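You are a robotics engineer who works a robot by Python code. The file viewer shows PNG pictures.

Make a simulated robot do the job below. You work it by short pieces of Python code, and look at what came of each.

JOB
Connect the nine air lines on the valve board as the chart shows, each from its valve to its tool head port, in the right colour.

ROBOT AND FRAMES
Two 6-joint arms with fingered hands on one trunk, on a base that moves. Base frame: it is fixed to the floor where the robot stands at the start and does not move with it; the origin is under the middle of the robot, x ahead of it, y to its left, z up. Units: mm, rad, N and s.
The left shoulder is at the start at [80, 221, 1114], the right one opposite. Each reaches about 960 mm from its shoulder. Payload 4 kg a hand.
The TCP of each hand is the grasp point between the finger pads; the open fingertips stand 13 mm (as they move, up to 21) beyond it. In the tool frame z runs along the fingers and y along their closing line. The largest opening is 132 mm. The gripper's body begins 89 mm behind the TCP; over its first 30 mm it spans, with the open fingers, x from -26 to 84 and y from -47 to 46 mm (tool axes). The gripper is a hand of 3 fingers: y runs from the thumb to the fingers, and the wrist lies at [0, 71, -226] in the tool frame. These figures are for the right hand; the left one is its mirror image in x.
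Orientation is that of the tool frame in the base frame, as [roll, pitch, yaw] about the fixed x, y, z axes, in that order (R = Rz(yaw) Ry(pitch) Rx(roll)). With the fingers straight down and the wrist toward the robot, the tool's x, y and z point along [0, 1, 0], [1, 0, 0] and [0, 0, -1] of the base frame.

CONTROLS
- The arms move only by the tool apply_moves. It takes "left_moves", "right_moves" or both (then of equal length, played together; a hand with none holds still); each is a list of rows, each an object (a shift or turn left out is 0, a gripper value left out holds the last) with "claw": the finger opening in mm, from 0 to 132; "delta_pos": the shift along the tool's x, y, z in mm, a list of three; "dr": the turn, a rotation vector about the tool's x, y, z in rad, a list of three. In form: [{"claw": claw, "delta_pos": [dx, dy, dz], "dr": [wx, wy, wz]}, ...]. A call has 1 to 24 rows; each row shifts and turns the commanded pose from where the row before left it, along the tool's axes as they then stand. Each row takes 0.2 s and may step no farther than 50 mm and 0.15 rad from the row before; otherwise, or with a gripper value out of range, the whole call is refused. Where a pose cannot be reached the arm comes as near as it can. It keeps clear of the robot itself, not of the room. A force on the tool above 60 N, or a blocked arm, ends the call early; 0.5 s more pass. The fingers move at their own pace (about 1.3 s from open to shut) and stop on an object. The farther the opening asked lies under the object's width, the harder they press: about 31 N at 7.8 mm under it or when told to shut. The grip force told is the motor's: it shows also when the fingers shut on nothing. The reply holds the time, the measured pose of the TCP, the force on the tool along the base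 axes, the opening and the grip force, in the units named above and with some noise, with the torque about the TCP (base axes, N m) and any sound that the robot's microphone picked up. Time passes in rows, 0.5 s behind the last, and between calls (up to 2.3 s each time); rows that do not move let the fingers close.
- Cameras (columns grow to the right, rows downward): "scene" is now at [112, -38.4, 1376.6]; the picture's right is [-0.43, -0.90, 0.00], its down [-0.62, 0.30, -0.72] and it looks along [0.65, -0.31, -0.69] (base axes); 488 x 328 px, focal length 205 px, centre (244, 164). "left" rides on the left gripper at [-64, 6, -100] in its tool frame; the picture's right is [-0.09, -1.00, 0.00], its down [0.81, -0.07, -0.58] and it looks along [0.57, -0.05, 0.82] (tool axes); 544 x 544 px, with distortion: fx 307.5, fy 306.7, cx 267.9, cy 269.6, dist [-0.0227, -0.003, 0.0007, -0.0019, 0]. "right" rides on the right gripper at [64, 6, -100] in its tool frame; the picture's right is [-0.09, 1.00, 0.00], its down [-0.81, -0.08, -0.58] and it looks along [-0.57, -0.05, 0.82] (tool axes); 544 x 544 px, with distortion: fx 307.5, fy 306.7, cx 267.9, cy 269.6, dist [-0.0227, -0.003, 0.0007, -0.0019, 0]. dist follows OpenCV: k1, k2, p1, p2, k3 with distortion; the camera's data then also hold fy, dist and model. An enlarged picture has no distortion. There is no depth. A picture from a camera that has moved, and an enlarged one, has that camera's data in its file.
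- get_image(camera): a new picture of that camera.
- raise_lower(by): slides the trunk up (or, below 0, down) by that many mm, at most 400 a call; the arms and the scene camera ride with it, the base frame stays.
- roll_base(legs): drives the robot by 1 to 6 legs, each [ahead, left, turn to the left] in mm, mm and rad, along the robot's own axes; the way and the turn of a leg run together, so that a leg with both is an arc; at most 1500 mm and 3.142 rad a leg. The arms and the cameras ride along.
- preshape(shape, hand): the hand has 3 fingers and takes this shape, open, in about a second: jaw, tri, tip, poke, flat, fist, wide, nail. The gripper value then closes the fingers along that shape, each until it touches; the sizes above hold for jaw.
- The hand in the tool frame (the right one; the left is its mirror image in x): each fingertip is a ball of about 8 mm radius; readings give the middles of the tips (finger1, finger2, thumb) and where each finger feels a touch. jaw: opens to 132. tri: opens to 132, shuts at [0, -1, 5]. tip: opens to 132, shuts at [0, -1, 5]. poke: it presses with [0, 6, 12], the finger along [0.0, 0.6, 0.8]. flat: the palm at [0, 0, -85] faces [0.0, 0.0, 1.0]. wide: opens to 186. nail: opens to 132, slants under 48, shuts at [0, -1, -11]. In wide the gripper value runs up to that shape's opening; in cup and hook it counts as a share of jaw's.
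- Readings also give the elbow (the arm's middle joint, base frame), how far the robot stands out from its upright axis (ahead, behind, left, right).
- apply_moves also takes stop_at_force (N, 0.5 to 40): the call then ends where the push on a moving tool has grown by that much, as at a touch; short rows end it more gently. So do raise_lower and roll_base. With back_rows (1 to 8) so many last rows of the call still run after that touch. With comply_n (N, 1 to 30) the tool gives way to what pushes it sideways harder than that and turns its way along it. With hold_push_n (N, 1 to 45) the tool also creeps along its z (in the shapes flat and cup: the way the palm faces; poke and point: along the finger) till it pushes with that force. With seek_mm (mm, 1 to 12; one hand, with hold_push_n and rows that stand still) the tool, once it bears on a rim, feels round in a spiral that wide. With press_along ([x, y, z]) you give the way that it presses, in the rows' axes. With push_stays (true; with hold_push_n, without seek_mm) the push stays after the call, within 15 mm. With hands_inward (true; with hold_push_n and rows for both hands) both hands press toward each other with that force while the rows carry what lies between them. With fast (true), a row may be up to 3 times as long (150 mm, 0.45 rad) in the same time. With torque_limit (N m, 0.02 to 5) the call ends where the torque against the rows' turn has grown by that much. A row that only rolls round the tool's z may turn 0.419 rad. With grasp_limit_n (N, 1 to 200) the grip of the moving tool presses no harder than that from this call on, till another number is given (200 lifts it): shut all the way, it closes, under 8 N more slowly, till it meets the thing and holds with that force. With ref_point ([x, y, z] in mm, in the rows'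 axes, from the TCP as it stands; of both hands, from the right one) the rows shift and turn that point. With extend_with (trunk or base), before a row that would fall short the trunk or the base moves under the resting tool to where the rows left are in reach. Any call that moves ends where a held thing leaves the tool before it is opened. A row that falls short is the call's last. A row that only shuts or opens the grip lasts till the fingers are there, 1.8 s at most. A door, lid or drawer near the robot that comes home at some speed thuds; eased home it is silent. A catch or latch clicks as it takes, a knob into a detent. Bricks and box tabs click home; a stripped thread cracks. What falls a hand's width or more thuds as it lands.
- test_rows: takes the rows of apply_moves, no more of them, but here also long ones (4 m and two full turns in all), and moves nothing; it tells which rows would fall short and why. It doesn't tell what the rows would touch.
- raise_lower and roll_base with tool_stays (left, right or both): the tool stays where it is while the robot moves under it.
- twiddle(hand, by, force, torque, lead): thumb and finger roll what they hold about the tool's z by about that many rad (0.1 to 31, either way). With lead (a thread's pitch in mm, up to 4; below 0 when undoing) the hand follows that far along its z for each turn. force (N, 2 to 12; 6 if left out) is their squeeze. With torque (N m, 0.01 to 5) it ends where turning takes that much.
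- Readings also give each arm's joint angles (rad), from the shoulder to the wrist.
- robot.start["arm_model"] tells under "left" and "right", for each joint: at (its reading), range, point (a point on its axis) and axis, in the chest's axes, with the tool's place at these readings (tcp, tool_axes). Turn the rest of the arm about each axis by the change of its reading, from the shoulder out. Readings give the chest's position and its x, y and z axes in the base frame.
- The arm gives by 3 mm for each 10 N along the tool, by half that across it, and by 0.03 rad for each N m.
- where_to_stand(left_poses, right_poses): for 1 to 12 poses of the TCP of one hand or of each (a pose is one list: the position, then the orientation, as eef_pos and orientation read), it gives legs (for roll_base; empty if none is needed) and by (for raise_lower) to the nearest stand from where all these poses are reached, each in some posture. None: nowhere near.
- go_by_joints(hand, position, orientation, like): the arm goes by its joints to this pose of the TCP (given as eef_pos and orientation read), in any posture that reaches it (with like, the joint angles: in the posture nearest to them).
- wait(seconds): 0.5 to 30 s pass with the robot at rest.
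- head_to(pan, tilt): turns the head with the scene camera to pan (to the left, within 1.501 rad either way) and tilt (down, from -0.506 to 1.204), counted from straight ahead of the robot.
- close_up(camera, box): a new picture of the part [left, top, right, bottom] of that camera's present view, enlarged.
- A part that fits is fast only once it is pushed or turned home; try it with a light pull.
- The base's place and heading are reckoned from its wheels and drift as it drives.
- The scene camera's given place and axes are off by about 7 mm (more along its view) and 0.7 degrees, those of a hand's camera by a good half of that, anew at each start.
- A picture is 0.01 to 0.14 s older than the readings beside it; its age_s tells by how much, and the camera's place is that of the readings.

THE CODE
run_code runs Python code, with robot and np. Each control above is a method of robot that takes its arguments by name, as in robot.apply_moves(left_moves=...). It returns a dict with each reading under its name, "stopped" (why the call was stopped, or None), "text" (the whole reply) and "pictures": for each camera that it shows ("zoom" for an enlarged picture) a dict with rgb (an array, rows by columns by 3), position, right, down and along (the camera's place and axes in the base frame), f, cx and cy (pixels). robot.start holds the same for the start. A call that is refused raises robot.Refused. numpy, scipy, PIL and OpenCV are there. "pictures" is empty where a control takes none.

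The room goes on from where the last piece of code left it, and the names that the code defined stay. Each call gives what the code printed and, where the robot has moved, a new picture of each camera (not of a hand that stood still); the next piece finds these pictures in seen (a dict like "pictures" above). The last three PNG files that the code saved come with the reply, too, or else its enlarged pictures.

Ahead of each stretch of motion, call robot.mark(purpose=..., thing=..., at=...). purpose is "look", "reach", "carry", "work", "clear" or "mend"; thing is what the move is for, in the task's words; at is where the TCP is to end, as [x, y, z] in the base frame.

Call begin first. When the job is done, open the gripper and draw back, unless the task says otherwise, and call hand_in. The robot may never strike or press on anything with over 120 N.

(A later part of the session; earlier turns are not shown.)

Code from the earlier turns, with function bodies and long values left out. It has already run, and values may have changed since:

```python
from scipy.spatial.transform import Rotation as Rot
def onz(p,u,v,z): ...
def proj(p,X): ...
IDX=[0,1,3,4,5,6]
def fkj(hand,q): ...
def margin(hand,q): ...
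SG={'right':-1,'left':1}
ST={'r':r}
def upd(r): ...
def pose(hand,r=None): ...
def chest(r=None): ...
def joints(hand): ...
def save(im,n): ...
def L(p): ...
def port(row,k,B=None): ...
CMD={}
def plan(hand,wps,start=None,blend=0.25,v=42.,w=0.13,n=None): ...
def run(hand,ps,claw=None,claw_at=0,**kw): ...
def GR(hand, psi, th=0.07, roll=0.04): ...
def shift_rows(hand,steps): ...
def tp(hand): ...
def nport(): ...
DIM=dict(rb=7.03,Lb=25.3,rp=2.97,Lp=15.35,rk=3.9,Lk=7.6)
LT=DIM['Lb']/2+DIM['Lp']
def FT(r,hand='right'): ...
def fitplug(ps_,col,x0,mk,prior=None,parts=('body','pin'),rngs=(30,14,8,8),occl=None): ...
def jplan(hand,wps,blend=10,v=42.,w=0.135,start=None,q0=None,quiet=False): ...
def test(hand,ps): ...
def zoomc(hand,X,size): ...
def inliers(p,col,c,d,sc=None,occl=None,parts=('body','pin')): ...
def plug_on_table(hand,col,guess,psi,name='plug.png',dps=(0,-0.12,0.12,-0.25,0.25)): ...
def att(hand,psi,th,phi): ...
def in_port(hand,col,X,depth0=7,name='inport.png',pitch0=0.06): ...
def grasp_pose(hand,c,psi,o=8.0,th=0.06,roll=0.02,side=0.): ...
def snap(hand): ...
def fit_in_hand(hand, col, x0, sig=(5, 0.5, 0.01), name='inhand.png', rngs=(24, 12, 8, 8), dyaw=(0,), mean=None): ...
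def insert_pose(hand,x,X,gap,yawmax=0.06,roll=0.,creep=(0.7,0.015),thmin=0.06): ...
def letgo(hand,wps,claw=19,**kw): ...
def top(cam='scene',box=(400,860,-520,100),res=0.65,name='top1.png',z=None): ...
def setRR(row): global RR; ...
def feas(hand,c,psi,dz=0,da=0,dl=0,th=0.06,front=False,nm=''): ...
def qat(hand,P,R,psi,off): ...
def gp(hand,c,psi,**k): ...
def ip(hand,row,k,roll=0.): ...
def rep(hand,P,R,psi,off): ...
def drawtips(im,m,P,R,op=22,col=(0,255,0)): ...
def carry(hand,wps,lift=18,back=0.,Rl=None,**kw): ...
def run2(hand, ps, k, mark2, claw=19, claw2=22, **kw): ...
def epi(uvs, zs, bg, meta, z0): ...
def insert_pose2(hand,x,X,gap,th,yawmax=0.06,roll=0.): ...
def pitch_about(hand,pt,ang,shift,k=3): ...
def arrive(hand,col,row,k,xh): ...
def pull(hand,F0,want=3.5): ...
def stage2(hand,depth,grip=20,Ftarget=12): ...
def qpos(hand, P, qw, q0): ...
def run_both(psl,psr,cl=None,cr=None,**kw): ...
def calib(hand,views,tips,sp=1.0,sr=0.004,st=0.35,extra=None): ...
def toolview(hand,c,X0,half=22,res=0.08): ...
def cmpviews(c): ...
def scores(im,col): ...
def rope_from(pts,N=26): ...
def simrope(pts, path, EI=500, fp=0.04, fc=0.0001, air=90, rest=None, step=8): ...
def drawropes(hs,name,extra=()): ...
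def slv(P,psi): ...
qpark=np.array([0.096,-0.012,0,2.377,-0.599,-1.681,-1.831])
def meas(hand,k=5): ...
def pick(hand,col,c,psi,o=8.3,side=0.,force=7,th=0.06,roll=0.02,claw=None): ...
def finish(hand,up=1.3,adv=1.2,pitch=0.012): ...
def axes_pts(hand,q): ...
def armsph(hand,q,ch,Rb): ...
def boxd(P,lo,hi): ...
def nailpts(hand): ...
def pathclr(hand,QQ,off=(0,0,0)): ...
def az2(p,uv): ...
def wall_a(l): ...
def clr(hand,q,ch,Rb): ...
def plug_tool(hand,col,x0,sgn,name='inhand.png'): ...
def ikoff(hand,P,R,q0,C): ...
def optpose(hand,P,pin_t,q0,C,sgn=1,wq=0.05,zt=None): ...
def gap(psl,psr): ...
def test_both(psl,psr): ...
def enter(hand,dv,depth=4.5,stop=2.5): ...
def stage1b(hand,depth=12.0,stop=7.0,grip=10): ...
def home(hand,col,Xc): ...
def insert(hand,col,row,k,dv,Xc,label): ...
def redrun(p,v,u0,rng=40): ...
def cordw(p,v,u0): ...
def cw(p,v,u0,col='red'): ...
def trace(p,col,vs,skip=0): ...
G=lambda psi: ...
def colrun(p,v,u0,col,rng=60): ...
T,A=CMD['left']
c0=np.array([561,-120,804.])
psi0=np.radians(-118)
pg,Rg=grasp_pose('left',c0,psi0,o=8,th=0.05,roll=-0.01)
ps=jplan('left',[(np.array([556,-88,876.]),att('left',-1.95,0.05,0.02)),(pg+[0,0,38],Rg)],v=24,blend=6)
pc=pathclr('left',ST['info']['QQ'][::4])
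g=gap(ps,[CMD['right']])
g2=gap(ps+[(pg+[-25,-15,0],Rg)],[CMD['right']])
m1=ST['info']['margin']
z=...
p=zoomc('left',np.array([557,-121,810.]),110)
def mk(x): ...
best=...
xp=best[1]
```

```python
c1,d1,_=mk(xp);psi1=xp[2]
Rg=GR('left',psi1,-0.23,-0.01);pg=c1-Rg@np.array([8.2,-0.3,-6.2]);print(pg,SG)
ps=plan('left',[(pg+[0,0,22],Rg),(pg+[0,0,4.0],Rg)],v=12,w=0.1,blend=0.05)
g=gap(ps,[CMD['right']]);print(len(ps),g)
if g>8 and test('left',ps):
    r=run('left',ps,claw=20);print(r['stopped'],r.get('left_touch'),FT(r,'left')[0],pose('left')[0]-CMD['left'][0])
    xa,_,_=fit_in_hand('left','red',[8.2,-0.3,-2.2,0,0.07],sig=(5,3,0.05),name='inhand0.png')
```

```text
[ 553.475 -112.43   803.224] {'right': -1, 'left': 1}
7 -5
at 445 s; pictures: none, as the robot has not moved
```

```python
Tr,Ar=CMD['right']
psr=plan('right',[(Tr+[0,0,14],Ar),(Tr+[0,-14,34],att('right',np.radians(-50),0.05,0.1)),(Tr+[0,-50,42],att('right',np.radians(-62),0.05,0.15))],v=15,blend=0.1)
psl=[ps[0]]*3+ps
g=gap(psl,psr);print(len(psr),g)
if g>10 and test_both(psl,psr):
    r=run_both(psl,psr,cl=20);print(r['stopped'],r.get('left_touch'),FT(r,'left')[0])
    xa,_,_=fit_in_hand('left','red',[8.2,-0.3,-2.2,0,0.07],sig=(5,3,0.05),name='inhand0.png')
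```

```text
8 22
every row is in reach
left fingertips at the last pose, as now bent (base frame): [[493.0, -241.0, 821.0], [477.0, -259.0, 816.0], [514.0, -273.0, 820.0]]
right fingertips at the last pose, as now bent (base frame): [[416.0, -426.0, 860.0], [421.0, -449.0, 861.0], [383.0, -445.0, 856.0]]
left err [-0.3  0.4  1.2] 0.003
right err [ 1.2 -0.2  0.8] 0.009
None None [-0.069 -0.124 -0.1  ]
in hand [ 6.4  0.5 -1.9] yaw 0.3 el 3.4 tip [34.3  0.7 -0.2] inl 225 of 230 0.2
at 448 s; pictures: scene, right, left, inhand0.png
```

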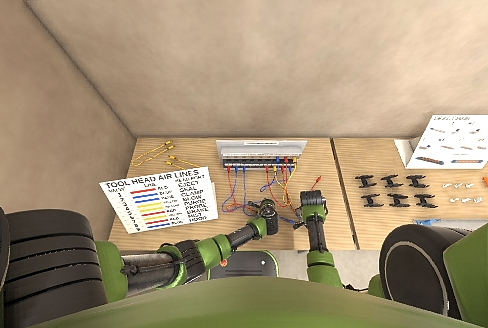

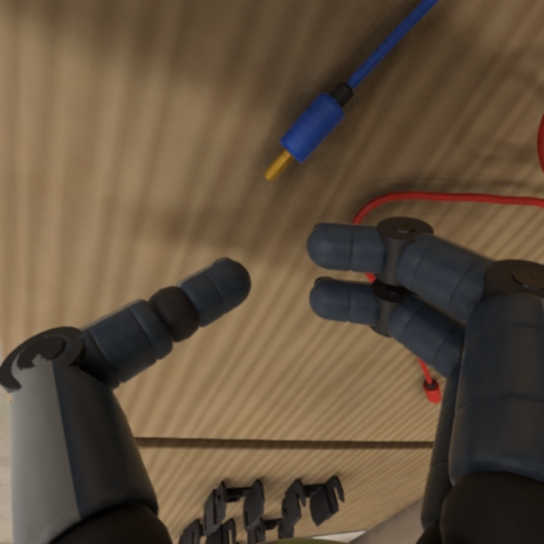

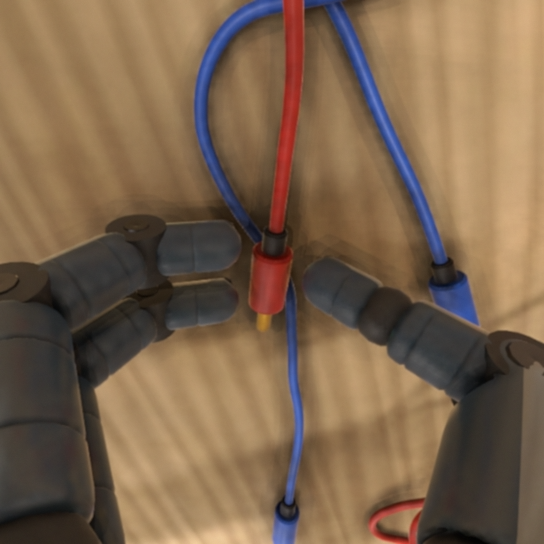

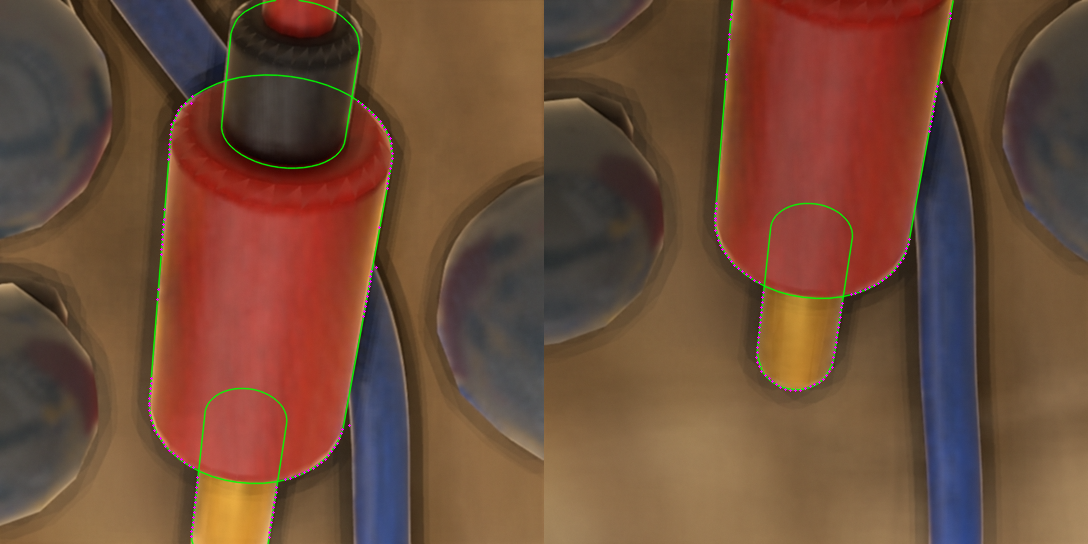

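```python
T,A=CMD['left'];sh=A@np.array([xa[0]-7.8,0.6,4.9])
r=upd(robot.apply_moves(left_moves=shift_rows('left',[sh/2,sh/2])+[{}]));CMD['left']=(T+sh,A)
print(r.get('left_touch'),FT(r,'left')[0],pose('left')[0])
xa,_,_=fit_in_hand('left','red',[7.8,-0.1,-6.5,0,0.06],sig=(5,3,0.05),name='inhand0.png')
if xa[2]<-5.2 and 6.6<xa[0]<9.5:
    r=upd(robot.apply_moves(left_moves=[{'claw':0},{}],grasp_limit_n=8));print('shut',r['left_grip_width'],r['left_gripper_force'],r['left_fingertips'],r.get('left_touch'))
    ft=np.array(r['left_fingertips']);y0=(ft[:2,1].max()+ft[2,1])/2+0.8
    HL=fit_in_hand('left','red',[xa[0],y0,xa[2],-0.04,0.06],sig=(3,2,0.05),dyaw=(0,-0.06,0.06))
```

```text
None [ 0.92   0.054 -0.4  ] [ 554.312 -110.733  802.   ]
in hand [ 7.9 -0.2 -7.1] yaw 0.3 el 3.3 tip [35.9 -0.1 -5.5] inl 226 of 227 0.21
shut 9.4 7.7 [[-11.6, 11.7, -10.3], [12.6, 12.7, -10.9], [-0.4, -13.4, -11.9]] [[-12.1, 6.8, -10.5], [11.6, 5.8, -9.5], [0.1, -5.4, -11.0]]
in hand [ 7.8  1.  -7.1] yaw -4.3 el 3.2 tip [35.6 -1.1 -5.5] inl 164 of 205 0.52
at 450 s; pictures: scene, left, inhand0.png, inhand.png
```

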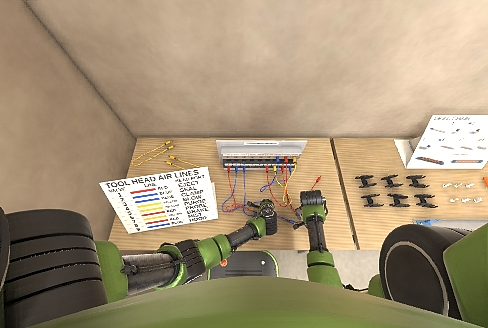

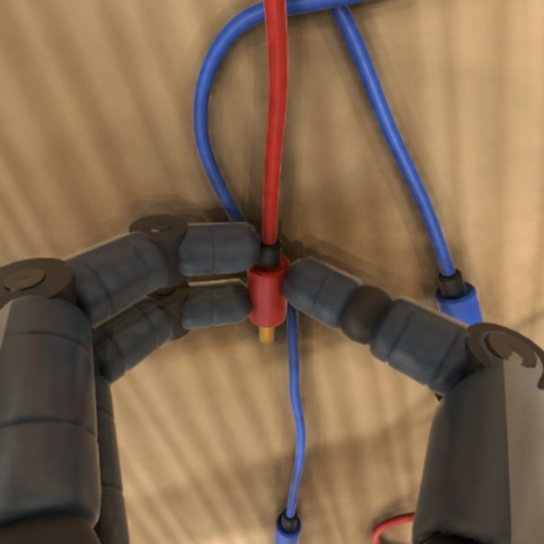

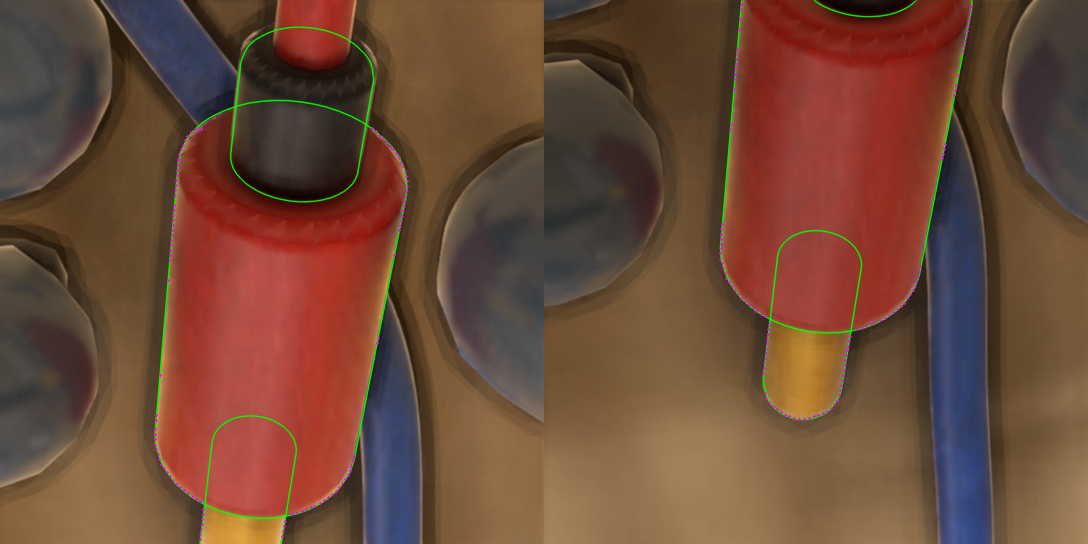

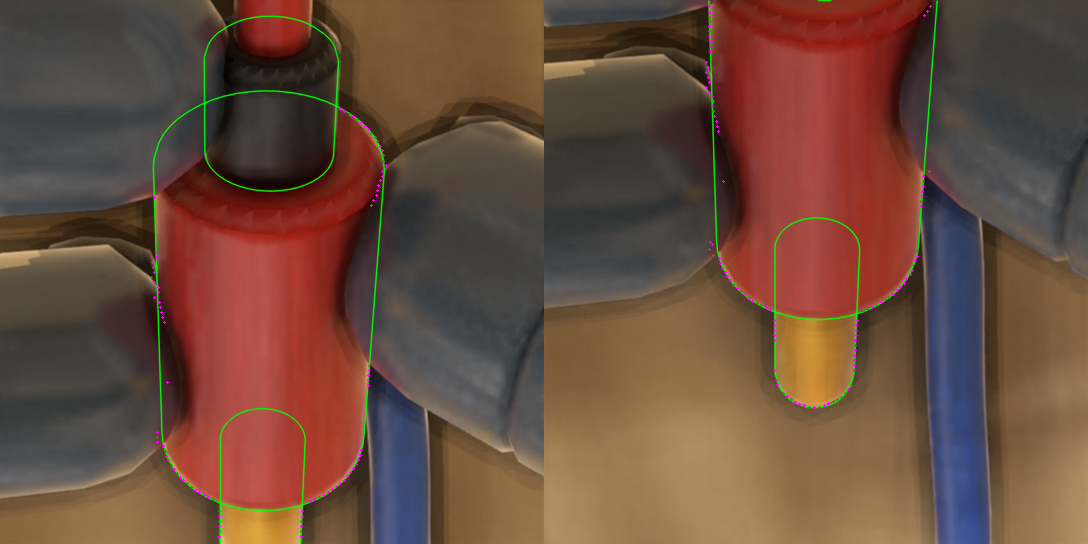

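```python
hand='left'
pi_,Ri=insert_pose('left',HL[0],port(1,2),13.0,roll=0.0,creep=(0.3,0))
robot.mark(purpose='carry',thing='red line from valve 1 to EJECT',at=L(pi_))
T,A=CMD['left']
wps=[(np.array([596,-112,866.]),att('left',np.radians(-84),-0.08,0.0)),(np.array([662,-82,918.]),att('left',np.radians(-46),0.02,0.0)),(np.array([708,-26,940.]),att('left',np.radians(-12),0.06,0.0)),(pi_+[-12,-2,0],Ri),(pi_,Ri)]
ps=carry('left',wps,lift=18,v=28,blend=8)
pc=pathclr('left',ST['info']['QQ'][::4]);g=gap(ps,[CMD['right']]);print(pi_,pc,g);m1=ST['info']['margin']
if pc['chart']>15 and m1>0.08 and g>10 and test('left',ps):
    r=run('left',ps);print(r['stopped'],r['left_grip_width'],r.get('left_touch'),FT(r,'left')[0])
    if not r['stopped']:
        setRR(1);xh,ch_,dh,dv,Xc=arrive('left','red',1,2,HL[0])
```

```text
rows 17 margin 0.25 err 0.1 arm {'wall': 249, 'board': 64, 'chart': 104, 'table': 118} hand {'table': 10, 'wall': 246, 'chart': 80, 'board': 30} end q [-0.51  0.36  1.11 -0.65 -1.75 -1.12]
[741.694   0.791 940.414] {'board': 37, 'wall': 237, 'chart': 70} 33
every row is in reach
None 8.1 [[-12.2, 5.1, -10.2], [11.3, 6.1, -11.3], [0.3, -6.0, -10.2]] [-1.113 -0.108 -0.6  ]
in hand [ 7.9  0.5 -6.9] yaw -4.2 el 1.6 tip [35.8 -1.6 -6.1] inl 140 of 199 0.65
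ring off [ 0.  -0.7  0.1] r 9.36 cov 0.94 range diff -0.6
port - tip [12.6 -1.  -0.6] port [789.7  -0.4 948.1]
world pitch 1.8 yaw 0.8
at 454 s; pictures: scene, left, inhand.png, look.png
```

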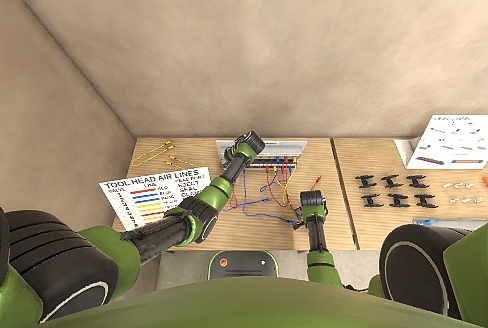

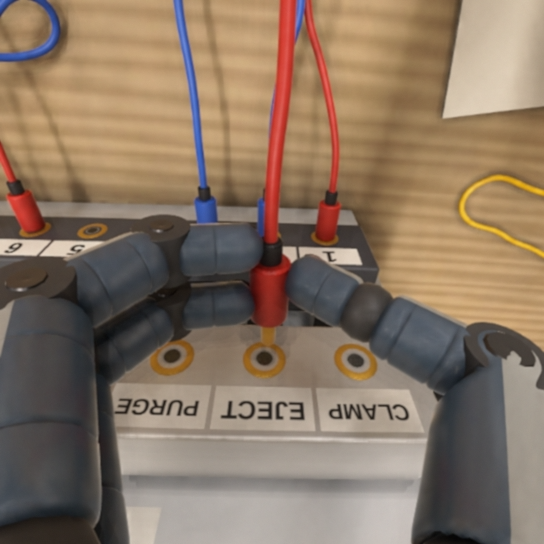

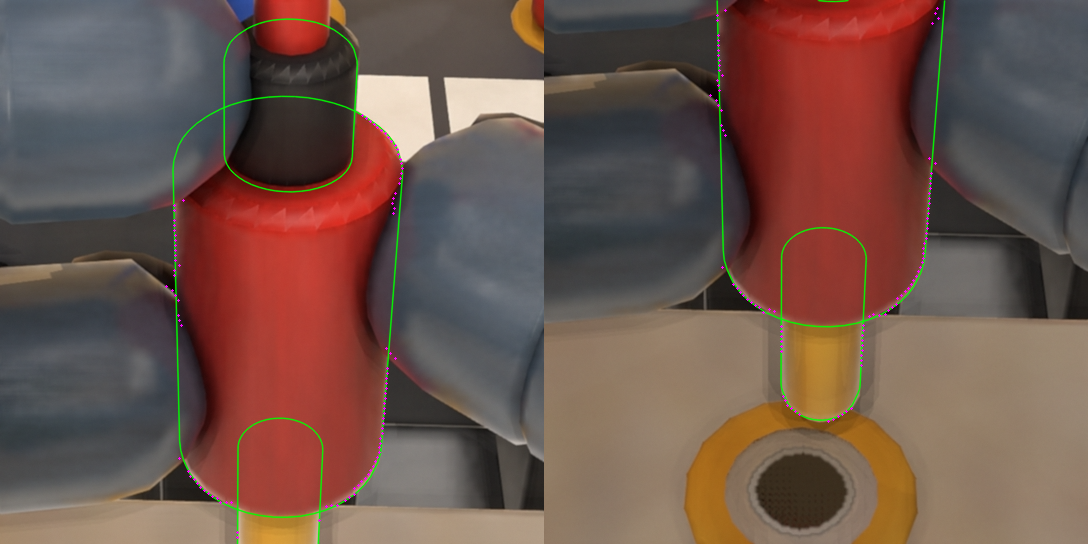

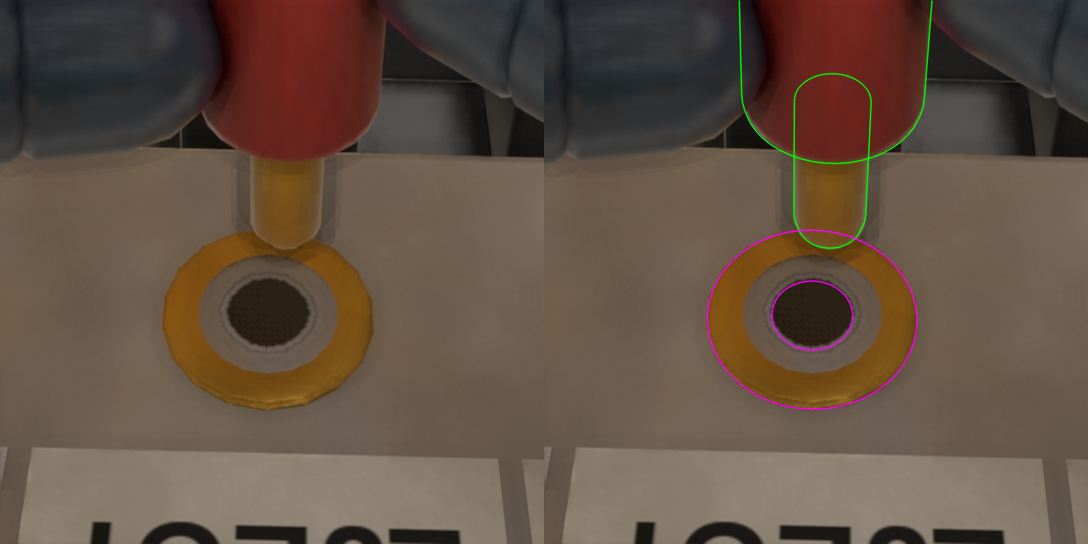

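```python
def insert(hand,col,row,k,dv,Xc,label):
    setRR(row);n=nport();robot.mark(purpose='work',thing=label,at=L(Xc+[-21,0,-6]))
    r=enter(hand,dv,stop=3.8)
    if (r['stopped'] or -FT(r,hand)[0]@n>3.6) and ST['depth']<2.2:
        in_port(hand,col,Xc,depth0=float(np.clip(ST['depth'],1,12)),pitch0=0.02);save(snap(hand),'snap.png');return False
    return home(hand,col,Xc)
ok=insert('left','red',1,2,dv+[0,0,0.2],Xc,'red line from valve 1 into EJECT');print(ok)
```

```text
enter: None F (array([-2.788,  0.663,  0.6  ]), array([ 0.005, -0.019, -0.04 ])) grip 8.2 [[-12.7, 5.2, -9.4], [10.7, 7.3, -11.2], [0.7, -5.8, -9.7]] depth 4.5
in: None F (array([-6.853,  1.067,  0.9  ]), array([-0.006, -0.054,  0.01 ])) grip 8.3 10.1 [[-10.0, 5.5, -11.6], [10.5, 6.7, -10.2], [0.4, -6.2, -10.4]] depth by arm 9.2
ring (array([790.8,  -1. , 949.9]), 0.69) depth 8.7 yaw,pitch [ 0.9 -0.1] [-0.  -0.2] inl 50 66
home: ['heard: snap'] None F (array([-12.178,   0.343,  -0.37 ]), array([-0.   , -0.146,  0.02 ])) grip 8.6 19.9 [[-10.9, 6.1, -11.3], [10.6, 7.5, -11.4], [-0.2, -5.2, -11.0]] [769.684   1.118 939.645]
pull [1.43  1.114 1.82 ] grip 14.2 8.3 cmd [766.889  -0.071 939.222] meas [769.576  -0.877 939.1  ] None None
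True
at 461 s; pictures: scene, left, inport.png, snap.png
```

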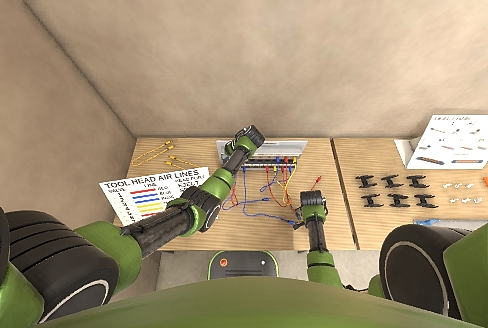

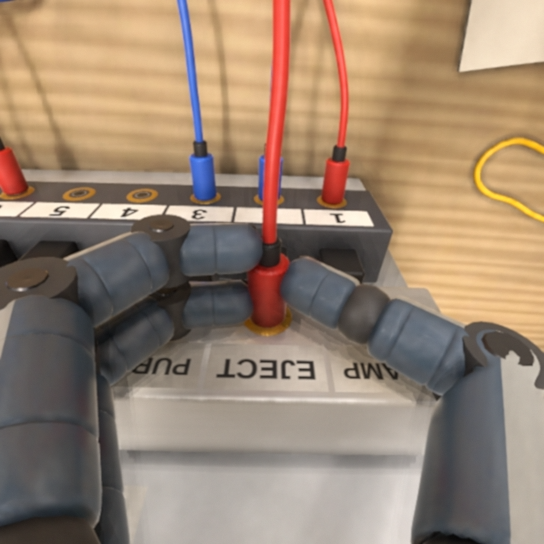

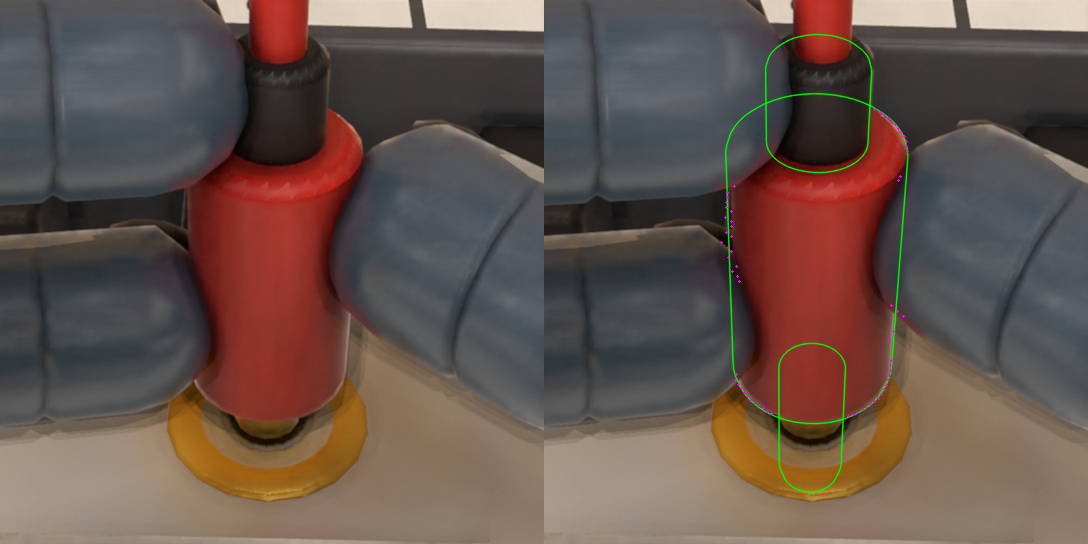

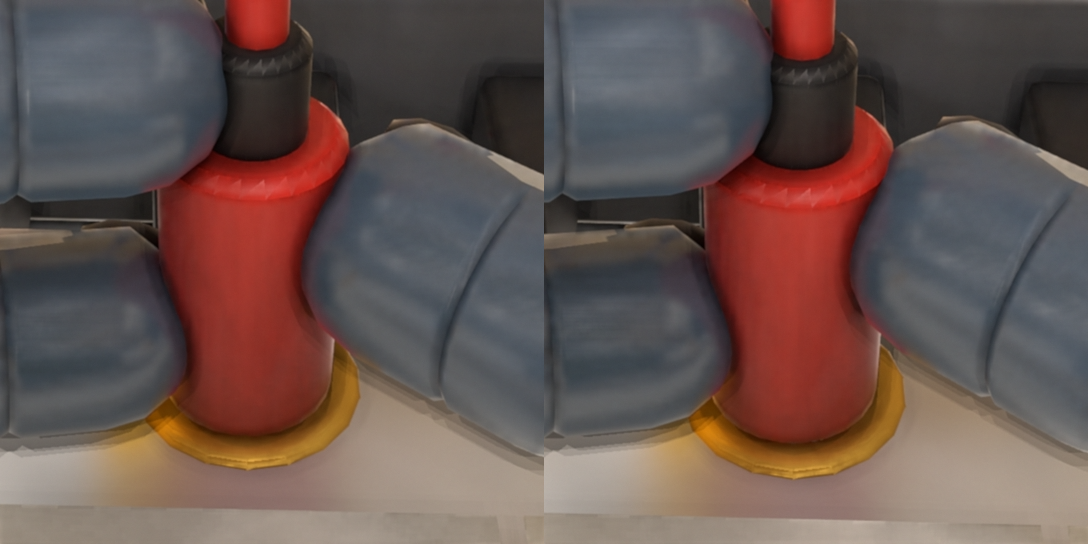

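```python
ch,Rb=chest();t_,a_=fkj('left',qpark)[:2];print(qpark[IDX].round(2),(Rb@t_+ch).round(),(Rb@a_).round(2),clr('left',qpark,ch,Rb))
hand='right'
cB,psiB=plug_on_table('right','blue',(503,-262),np.radians(-100))
top('scene',(420,1000,-480,600),0.9,'top1.png',z=804)
```

```text
[ 0.1  -0.01  2.38 -0.6  -1.68 -1.83] [ 708.  268. 1221.] [[ 0.85 -0.08  0.52]
 [-0.07 -1.   -0.04]
 [ 0.52  0.   -0.85]] {'board': np.float64(273.7467286236104), 'wall': np.float64(251.55104929021502), 'chart': np.float64(155.37341805656683)}
plug [ 510.144 -270.32 ] -110.3 inl 139 of 151 0.35
at 461 s; pictures: plug.png, top1.png
```

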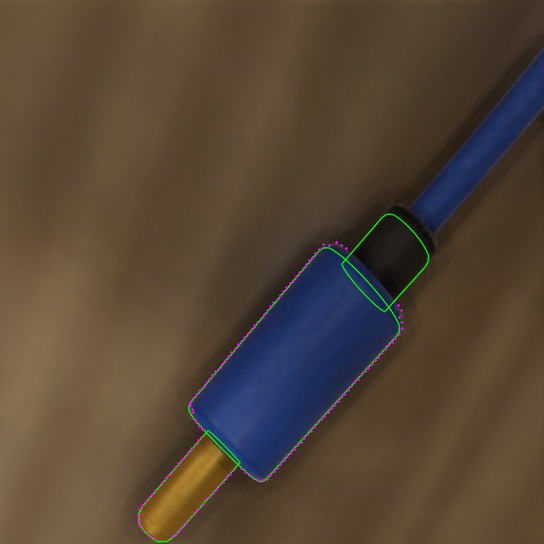

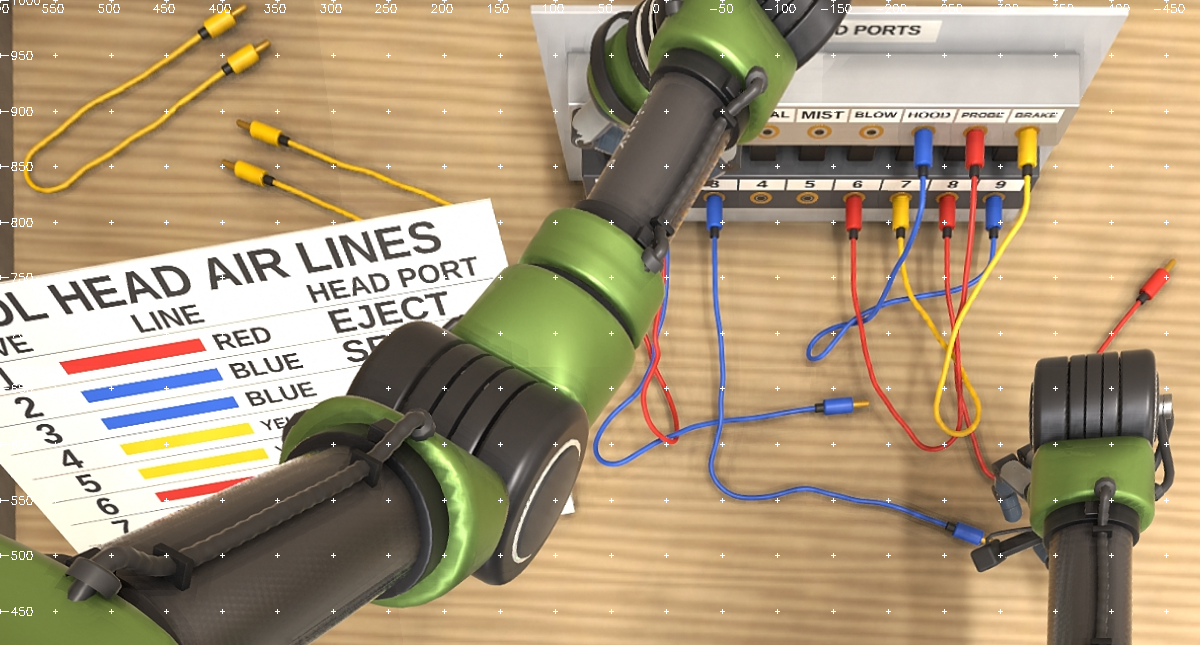

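```python
q1=qpos('left',[705,28,1110],[-0.72,-1.72,-1.2],joints('left'));q2=qpos('left',[735,270,1175],[-0.6,-1.68,-1.7],qpark)
T,A=CMD['left']
psl=letgo('left',[(np.array([740,14,1000.]),A),q1,q2],v=42,blend=12);QL=ST['info']['QQ'];pc=pathclr('left',QL[::5]);print(pc);m1=ST['info']['margin']
pg,Rg=grasp_pose('right',cB,psiB,o=8,th=0.05,roll=-0.01)
psr=jplan('right',[(pg+[0,0,32],Rg)],v=14,w=0.1,blend=0);m2=ST['info']['margin'];print(pathclr('right',ST['info']['QQ'][::5]))
psr=[psr[0]]*4+psr
g=gap(psl,psr);print(g)
# right arm at CLAMP against the parked left arm
P1,R1,_=ip('right',1,1);qr,e,ch,Rb=qat('right',P1,R1,0.,np.zeros(3));print(qr[IDX].round(2),margin('right',qr),clr('right',qr,ch,Rb))
def gapq(ql,qr,off=(0,0,0)):
    ch,Rb=chest();ch=ch+off;S=[]
    for h,q in(('left',ql),('right',qr)):
        P,r_=armsph(h,q,ch,Rb);H,hr=nailpts(h);t_,a_=fkj(h,q)[:2];S.append((np.r_[P,(t_+H@a_.T)@Rb.T+ch],np.r_[r_,hr]))
    return round((np.linalg.norm(S[0][0][:,None]-S[1][0][None],axis=2)-S[0][1][:,None]-S[1][1][None]).min())
print('gap at t1',gapq(q2,qr));test_both(psl,psr)
```

```text
rows 13 margin 0.14 err 0.1 arm {'wall': 209, 'board': 45, 'chart': 110, 'table': 256} hand {'table': 150, 'wall': 226, 'chart': 37, 'board': 10} end q [ 0.1   0.03  2.2  -0.6  -1.68 -1.7 ]
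{'board': 6, 'wall': 206, 'chart': 26}
rows 11 margin 0.05 err 0.0 arm {'wall': 380, 'board': 166, 'chart': 328, 'table': 139} hand {'table': 19, 'wall': 435, 'chart': 273, 'board': 215} end q [ 0.05 -0.14  1.4   0.17 -1.95  0.33]
{'board': 174, 'wall': 385, 'chart': 275}
195
[-0.68  0.81  0.35 -0.59 -1.56 -0.78] 0.3129308145249193 {'board': np.float64(4.262618805123793), 'wall': np.float64(202.46045610548947), 'chart': np.float64(41.59523378774651)}
gap at t1 45
every row is in reach
left fingertips at the last pose, as now bent (base frame): [[764.0, 53.0, 1179.0], [784.0, 47.0, 1191.0], [779.0, 72.0, 1185.0]]
right fingertips at the last pose, as now bent (base frame): [[445.0, -395.0, 841.0], [431.0, -414.0, 843.0], [408.0, -383.0, 843.0]]
at 461 s; pictures: scene
```

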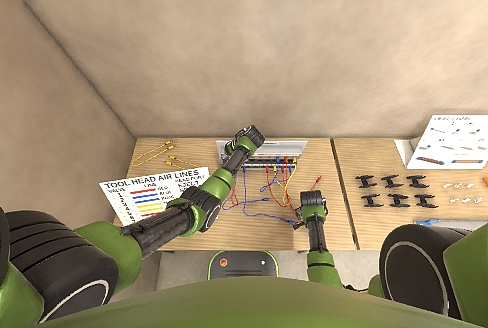

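```python
q2=qpos('left',[740,305,1175],[-0.55,-1.68,-1.7],qpark)
psl=letgo('left',[(np.array([740,14,1000.]),A),q1,q2],v=42,blend=12);print(pathclr('left',ST['info']['QQ'][::5]),gapq(q2,qr))
robot.mark(purpose='clear',thing='red plug at EJECT',at=L(psl[4][0]))
r=run('left',psl[:5],claw=20)
if not r['stopped']:
    robot.mark(purpose='reach',thing='free blue plug of the line from valve 3',at=L(pg))
    if test_both(psl[4:],psr[4:]):
        r=run_both(psl[4:],psr[4:],cr=20)
        hand='right';cB,psiB=plug_on_table('right','blue',cB,psiB)
        top('scene',(420,900,-420,160),0.55,'top1.png',z=804)
```

```text
rows 14 margin 0.14 err 0.1 arm {'wall': 209, 'board': 45, 'chart': 110, 'table': 256} hand {'table': 150, 'wall': 226, 'chart': 37, 'board': 10} end q [ 0.2   0.07  2.16 -0.55 -1.68 -1.7 ]
{'board': 6, 'wall': 206, 'chart': 26} 74
every row is in reach
left fingertips at the last pose, as now bent (base frame): [[777.0, 77.0, 1180.0], [798.0, 74.0, 1192.0], [795.0, 112.0, 1183.0]]
right fingertips at the last pose, as now bent (base frame): [[445.0, -395.0, 841.0], [431.0, -414.0, 843.0], [408.0, -383.0, 843.0]]
left err [ 1.6  1.2 -0.9] 0.003
right err [ 2.1 -0.4 -0.5] 0.006
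plug [ 508.043 -272.883] -110.1 inl 59 of 78 0.67
at 466 s; pictures: scene, right, left, plug.png, top1.png
```

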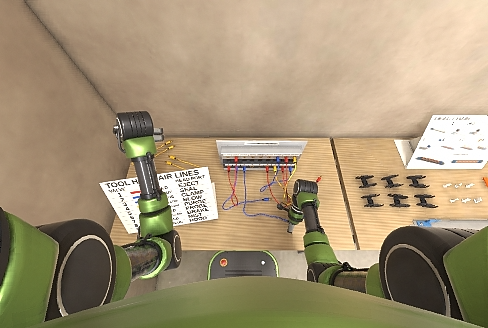

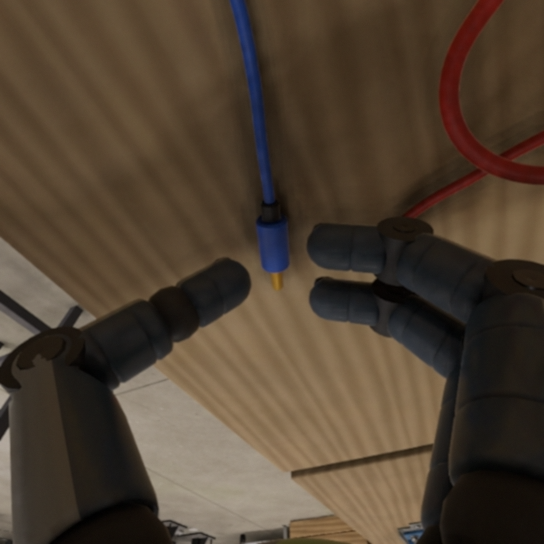

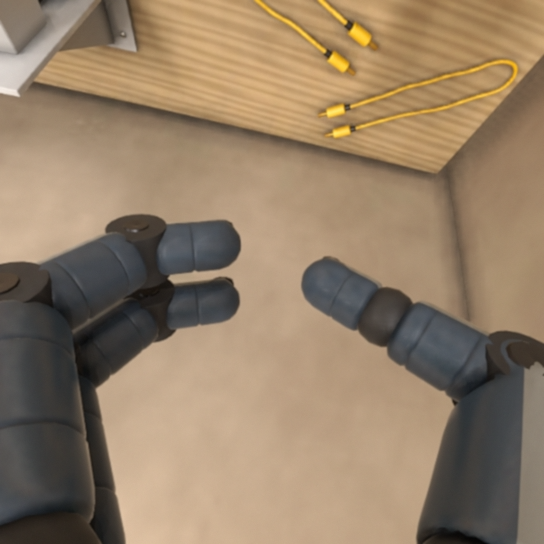

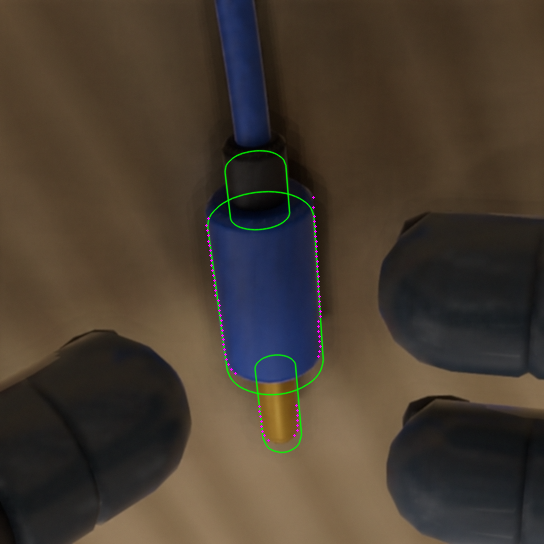

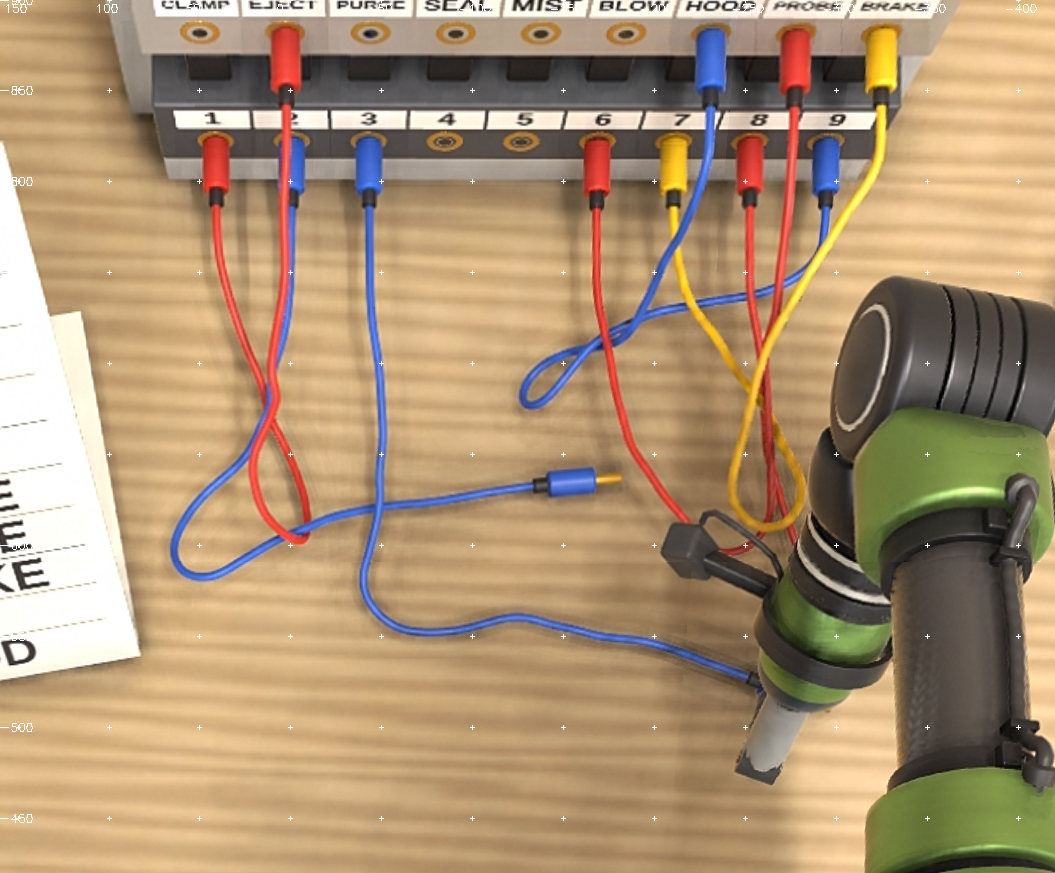

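```python
hand='right'
HR=pick('right','blue',np.array([509.8,-270.8,803.8]),np.radians(-110.2),o=8,side=0,force=8,th=0.05,roll=-0.01,claw=20)
```

```text
in hand [-8.7 -0.1 -1.3] yaw 0.1 el 2.9 tip [-36.7  -0.    0.1] inl 117 of 168 0.83
down 797.6 None [ 0.159 -0.121  0.21 ]
down 797.7 [None, None, [5.3, -17.2, -1.8]] [-0.08  -0.376  1.63 ]
in hand [-8.8  0.2 -5.4] yaw 0.4 el 2.9 tip [-36.7   0.4  -4. ] inl 112 of 153 0.82
shut 9.4 8.3 [[12.2, 11.4, -11.0], [-11.6, 12.4, -10.8], [-0.3, -12.8, -13.6]] [[12.1, 4.7, -9.9], [-11.5, 7.4, -10.7], [-0.2, -6.2, -10.5]] 797.3
in hand [-8.6  0.8 -5.9] yaw -2.6 el 2.9 tip [-36.5  -0.5  -4.5] inl 106 of 174 1.25
at 470 s; pictures: scene, right, inhand0.png, inhand.png
```

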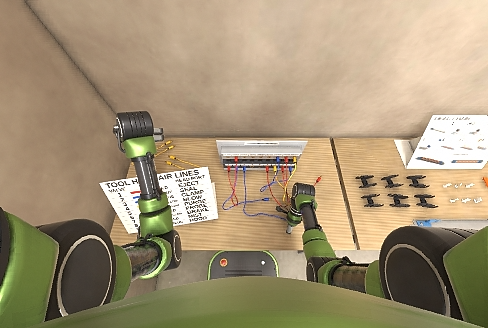

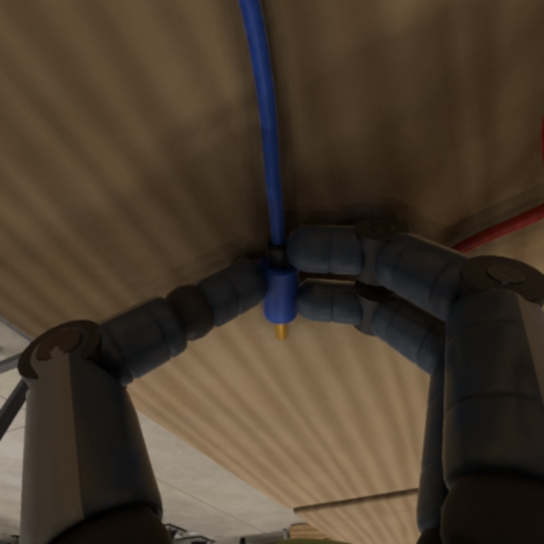

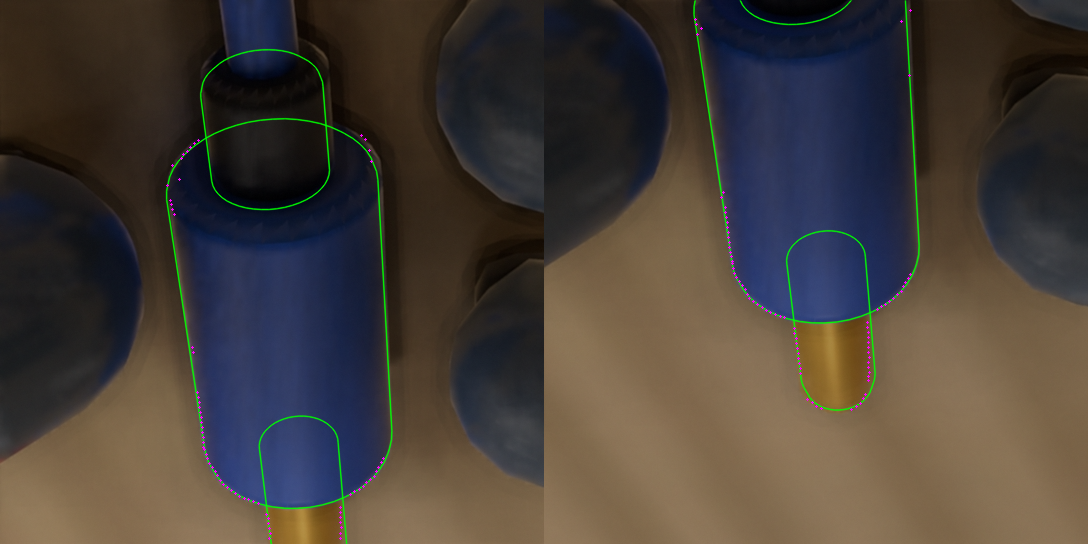

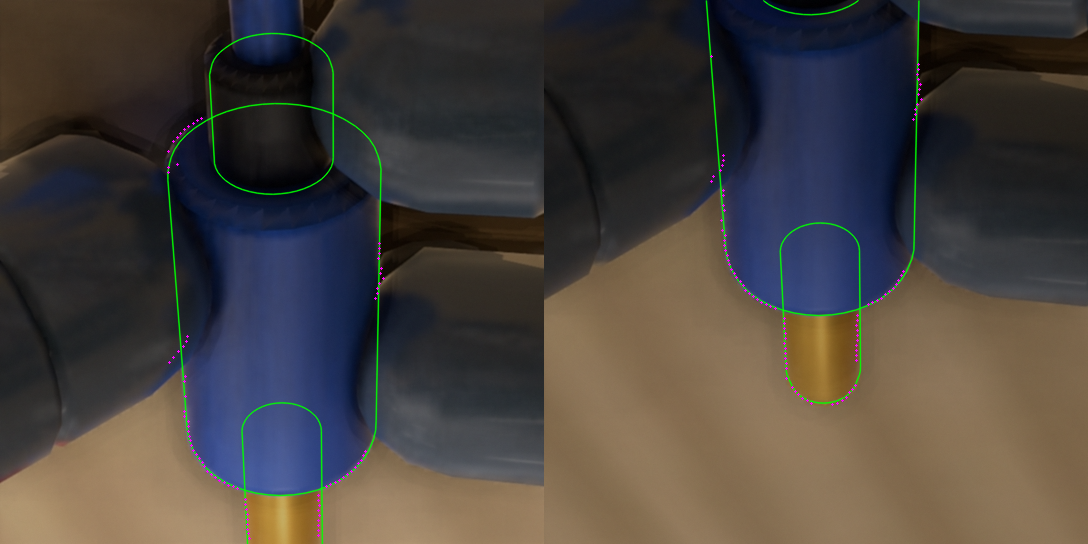

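```python
pi_,Ri=insert_pose('right',HR[0],port(1,1),13.0,roll=0.0,creep=(0.3,0))
T,A=CMD['right'];D_=np.radians
wps=[(np.array([503,-232,846.]),att('right',D_(-100),0.03,0.3)),(np.array([525,-170,895.]),att('right',D_(-66),0.03,0.42)),(np.array([600,-105,945.]),att('right',D_(-22),0.06,0.3)),(np.array([676,-32,976.]),att('right',D_(6),0.08,0.1)),(np.array([718,34,970.]),att('right',D_(6),0.07,0.0)),(pi_+[-10,0,3],Ri),(pi_,Ri)]
ps=carry('right',wps,lift=16,Rl=att('right',D_(-108),0.04,0.08),v=32,blend=8)
QQ=ST['info']['QQ'];pc=pathclr('right',QQ[::4]);g=min(gapq(joints('left'),q) for q in QQ[::6]);print(pi_,pc,g,[round(margin('right',q),2) for q in QQ[::15]]);m1=ST['info']['margin'];test('right',ps)
```

```text
rows 22 margin 0.1 err 0.1 arm {'wall': 245, 'board': 64, 'chart': 29, 'table': 116} hand {'table': 2, 'wall': 247, 'chart': 26, 'board': 31} end q [-0.7   0.58  0.78 -0.57 -1.71 -0.86]
[740.378  38.997 941.369] {'board': 34, 'wall': 237, 'chart': 16} 77 [np.float64(0.12), np.float64(0.2), np.float64(0.3), np.float64(0.3), np.float64(0.28), np.float64(0.24), np.float64(0.19), np.float64(0.15), np.float64(0.1), np.float64(0.1), np.float64(0.11), np.float64(0.12), np.float64(0.14), np.float64(0.15), np.float64(0.2), np.float64(0.28)]
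every row is in reach
at 470 s; pictures: scene
```

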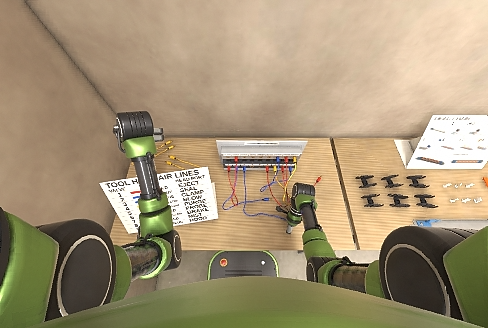

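```python
wps[4]=(np.array([724,26,970.]),att('right',D_(3),0.07,0.0));wps[5]=(pi_+[-6,-1,5],Ri)
ps=carry('right',wps,lift=16,Rl=att('right',D_(-108),0.04,0.08),v=32,blend=8)
QQ=ST['info']['QQ'];pc=pathclr('right',QQ[::4]);print(pc);m1=ST['info']['margin']
robot.mark(purpose='carry',thing='blue line from valve 3 to CLAMP',at=L(pi_))
if pc['chart']>18 and m1>0.07 and test('right',ps):
    r=run('right',ps);print(r['stopped'],r['right_grip_width'],r.get('right_touch'),FT(r,'right')[0])
    if not r['stopped']:
        setRR(1);xh,ch_,dh,dv,Xc=arrive('right','blue',1,1,HR[0])
```

```text
rows 22 margin 0.1 err 0.1 arm {'wall': 244, 'board': 63, 'chart': 31, 'table': 116} hand {'table': 2, 'wall': 247, 'chart': 35, 'board': 31} end q [-0.7   0.58  0.78 -0.57 -1.71 -0.86]
{'board': 34, 'wall': 237, 'chart': 25}
every row is in reach
None 8.5 [[11.6, 5.3, -9.4], [-11.5, 6.9, -9.6], [-0.4, -6.6, -11.0]] [-0.11  -0.343 -0.1  ]
in hand [-8.5  0.7 -5.3] yaw -2.8 el 0.7 tip [-36.5  -0.7  -4.9] inl 109 of 143 1.02
ring off [ 0.  -0.3 -2.7] r 9.454 cov 0.92 range diff -2.1
port - tip [12.2 -0.1 -2.8] port [788.7  40.  945.7]
world pitch 2.7 yaw -0.7
at 476 s; pictures: scene, right, inhand.png, look.png
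```

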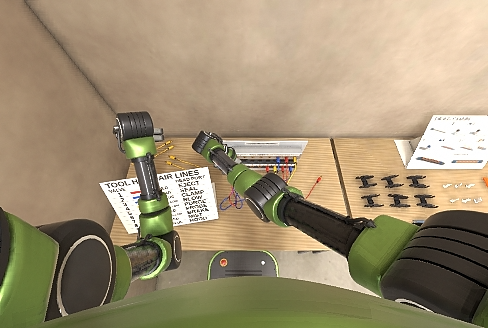

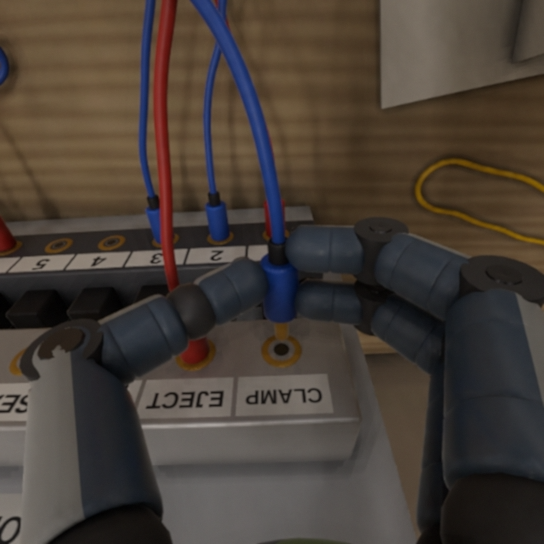

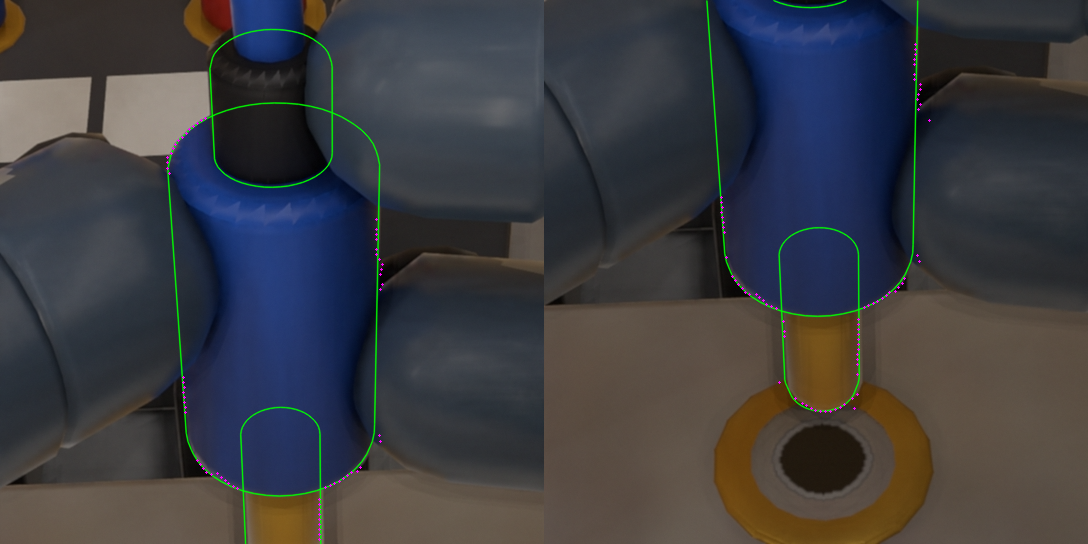

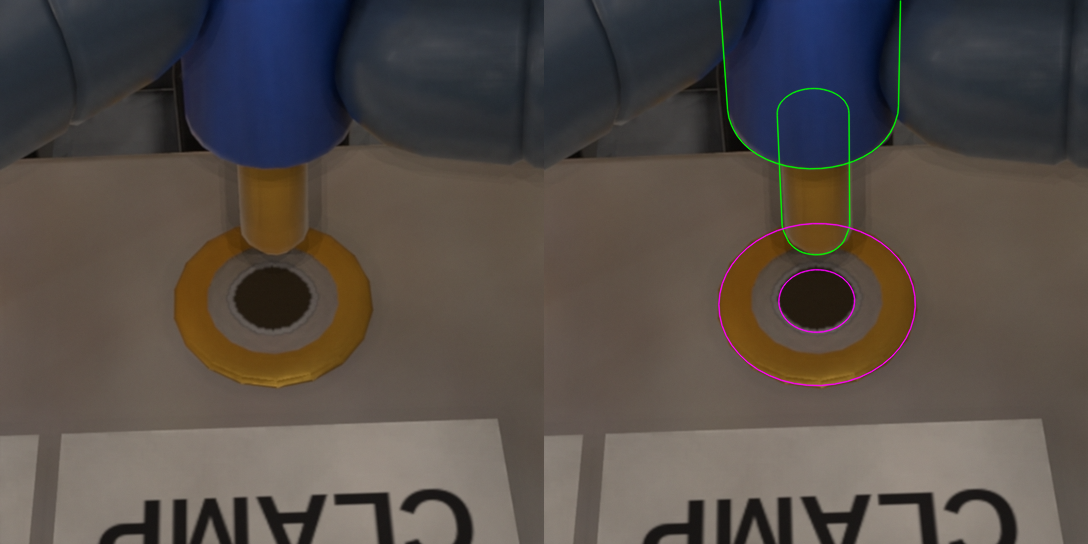

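```python
print(pose('right')[0]-CMD['right'][0],tp('right')[0]-CMD['right'][0],Rot.from_matrix(CMD['right'][1].T@pose('right')[1]).as_rotvec())
```

```text
[-0.05  -0.262  1.931] [1.314 0.267 0.887] [ 0.004 -0.01   0.   ]
at 476 s; pictures: none, as the robot has not moved
```

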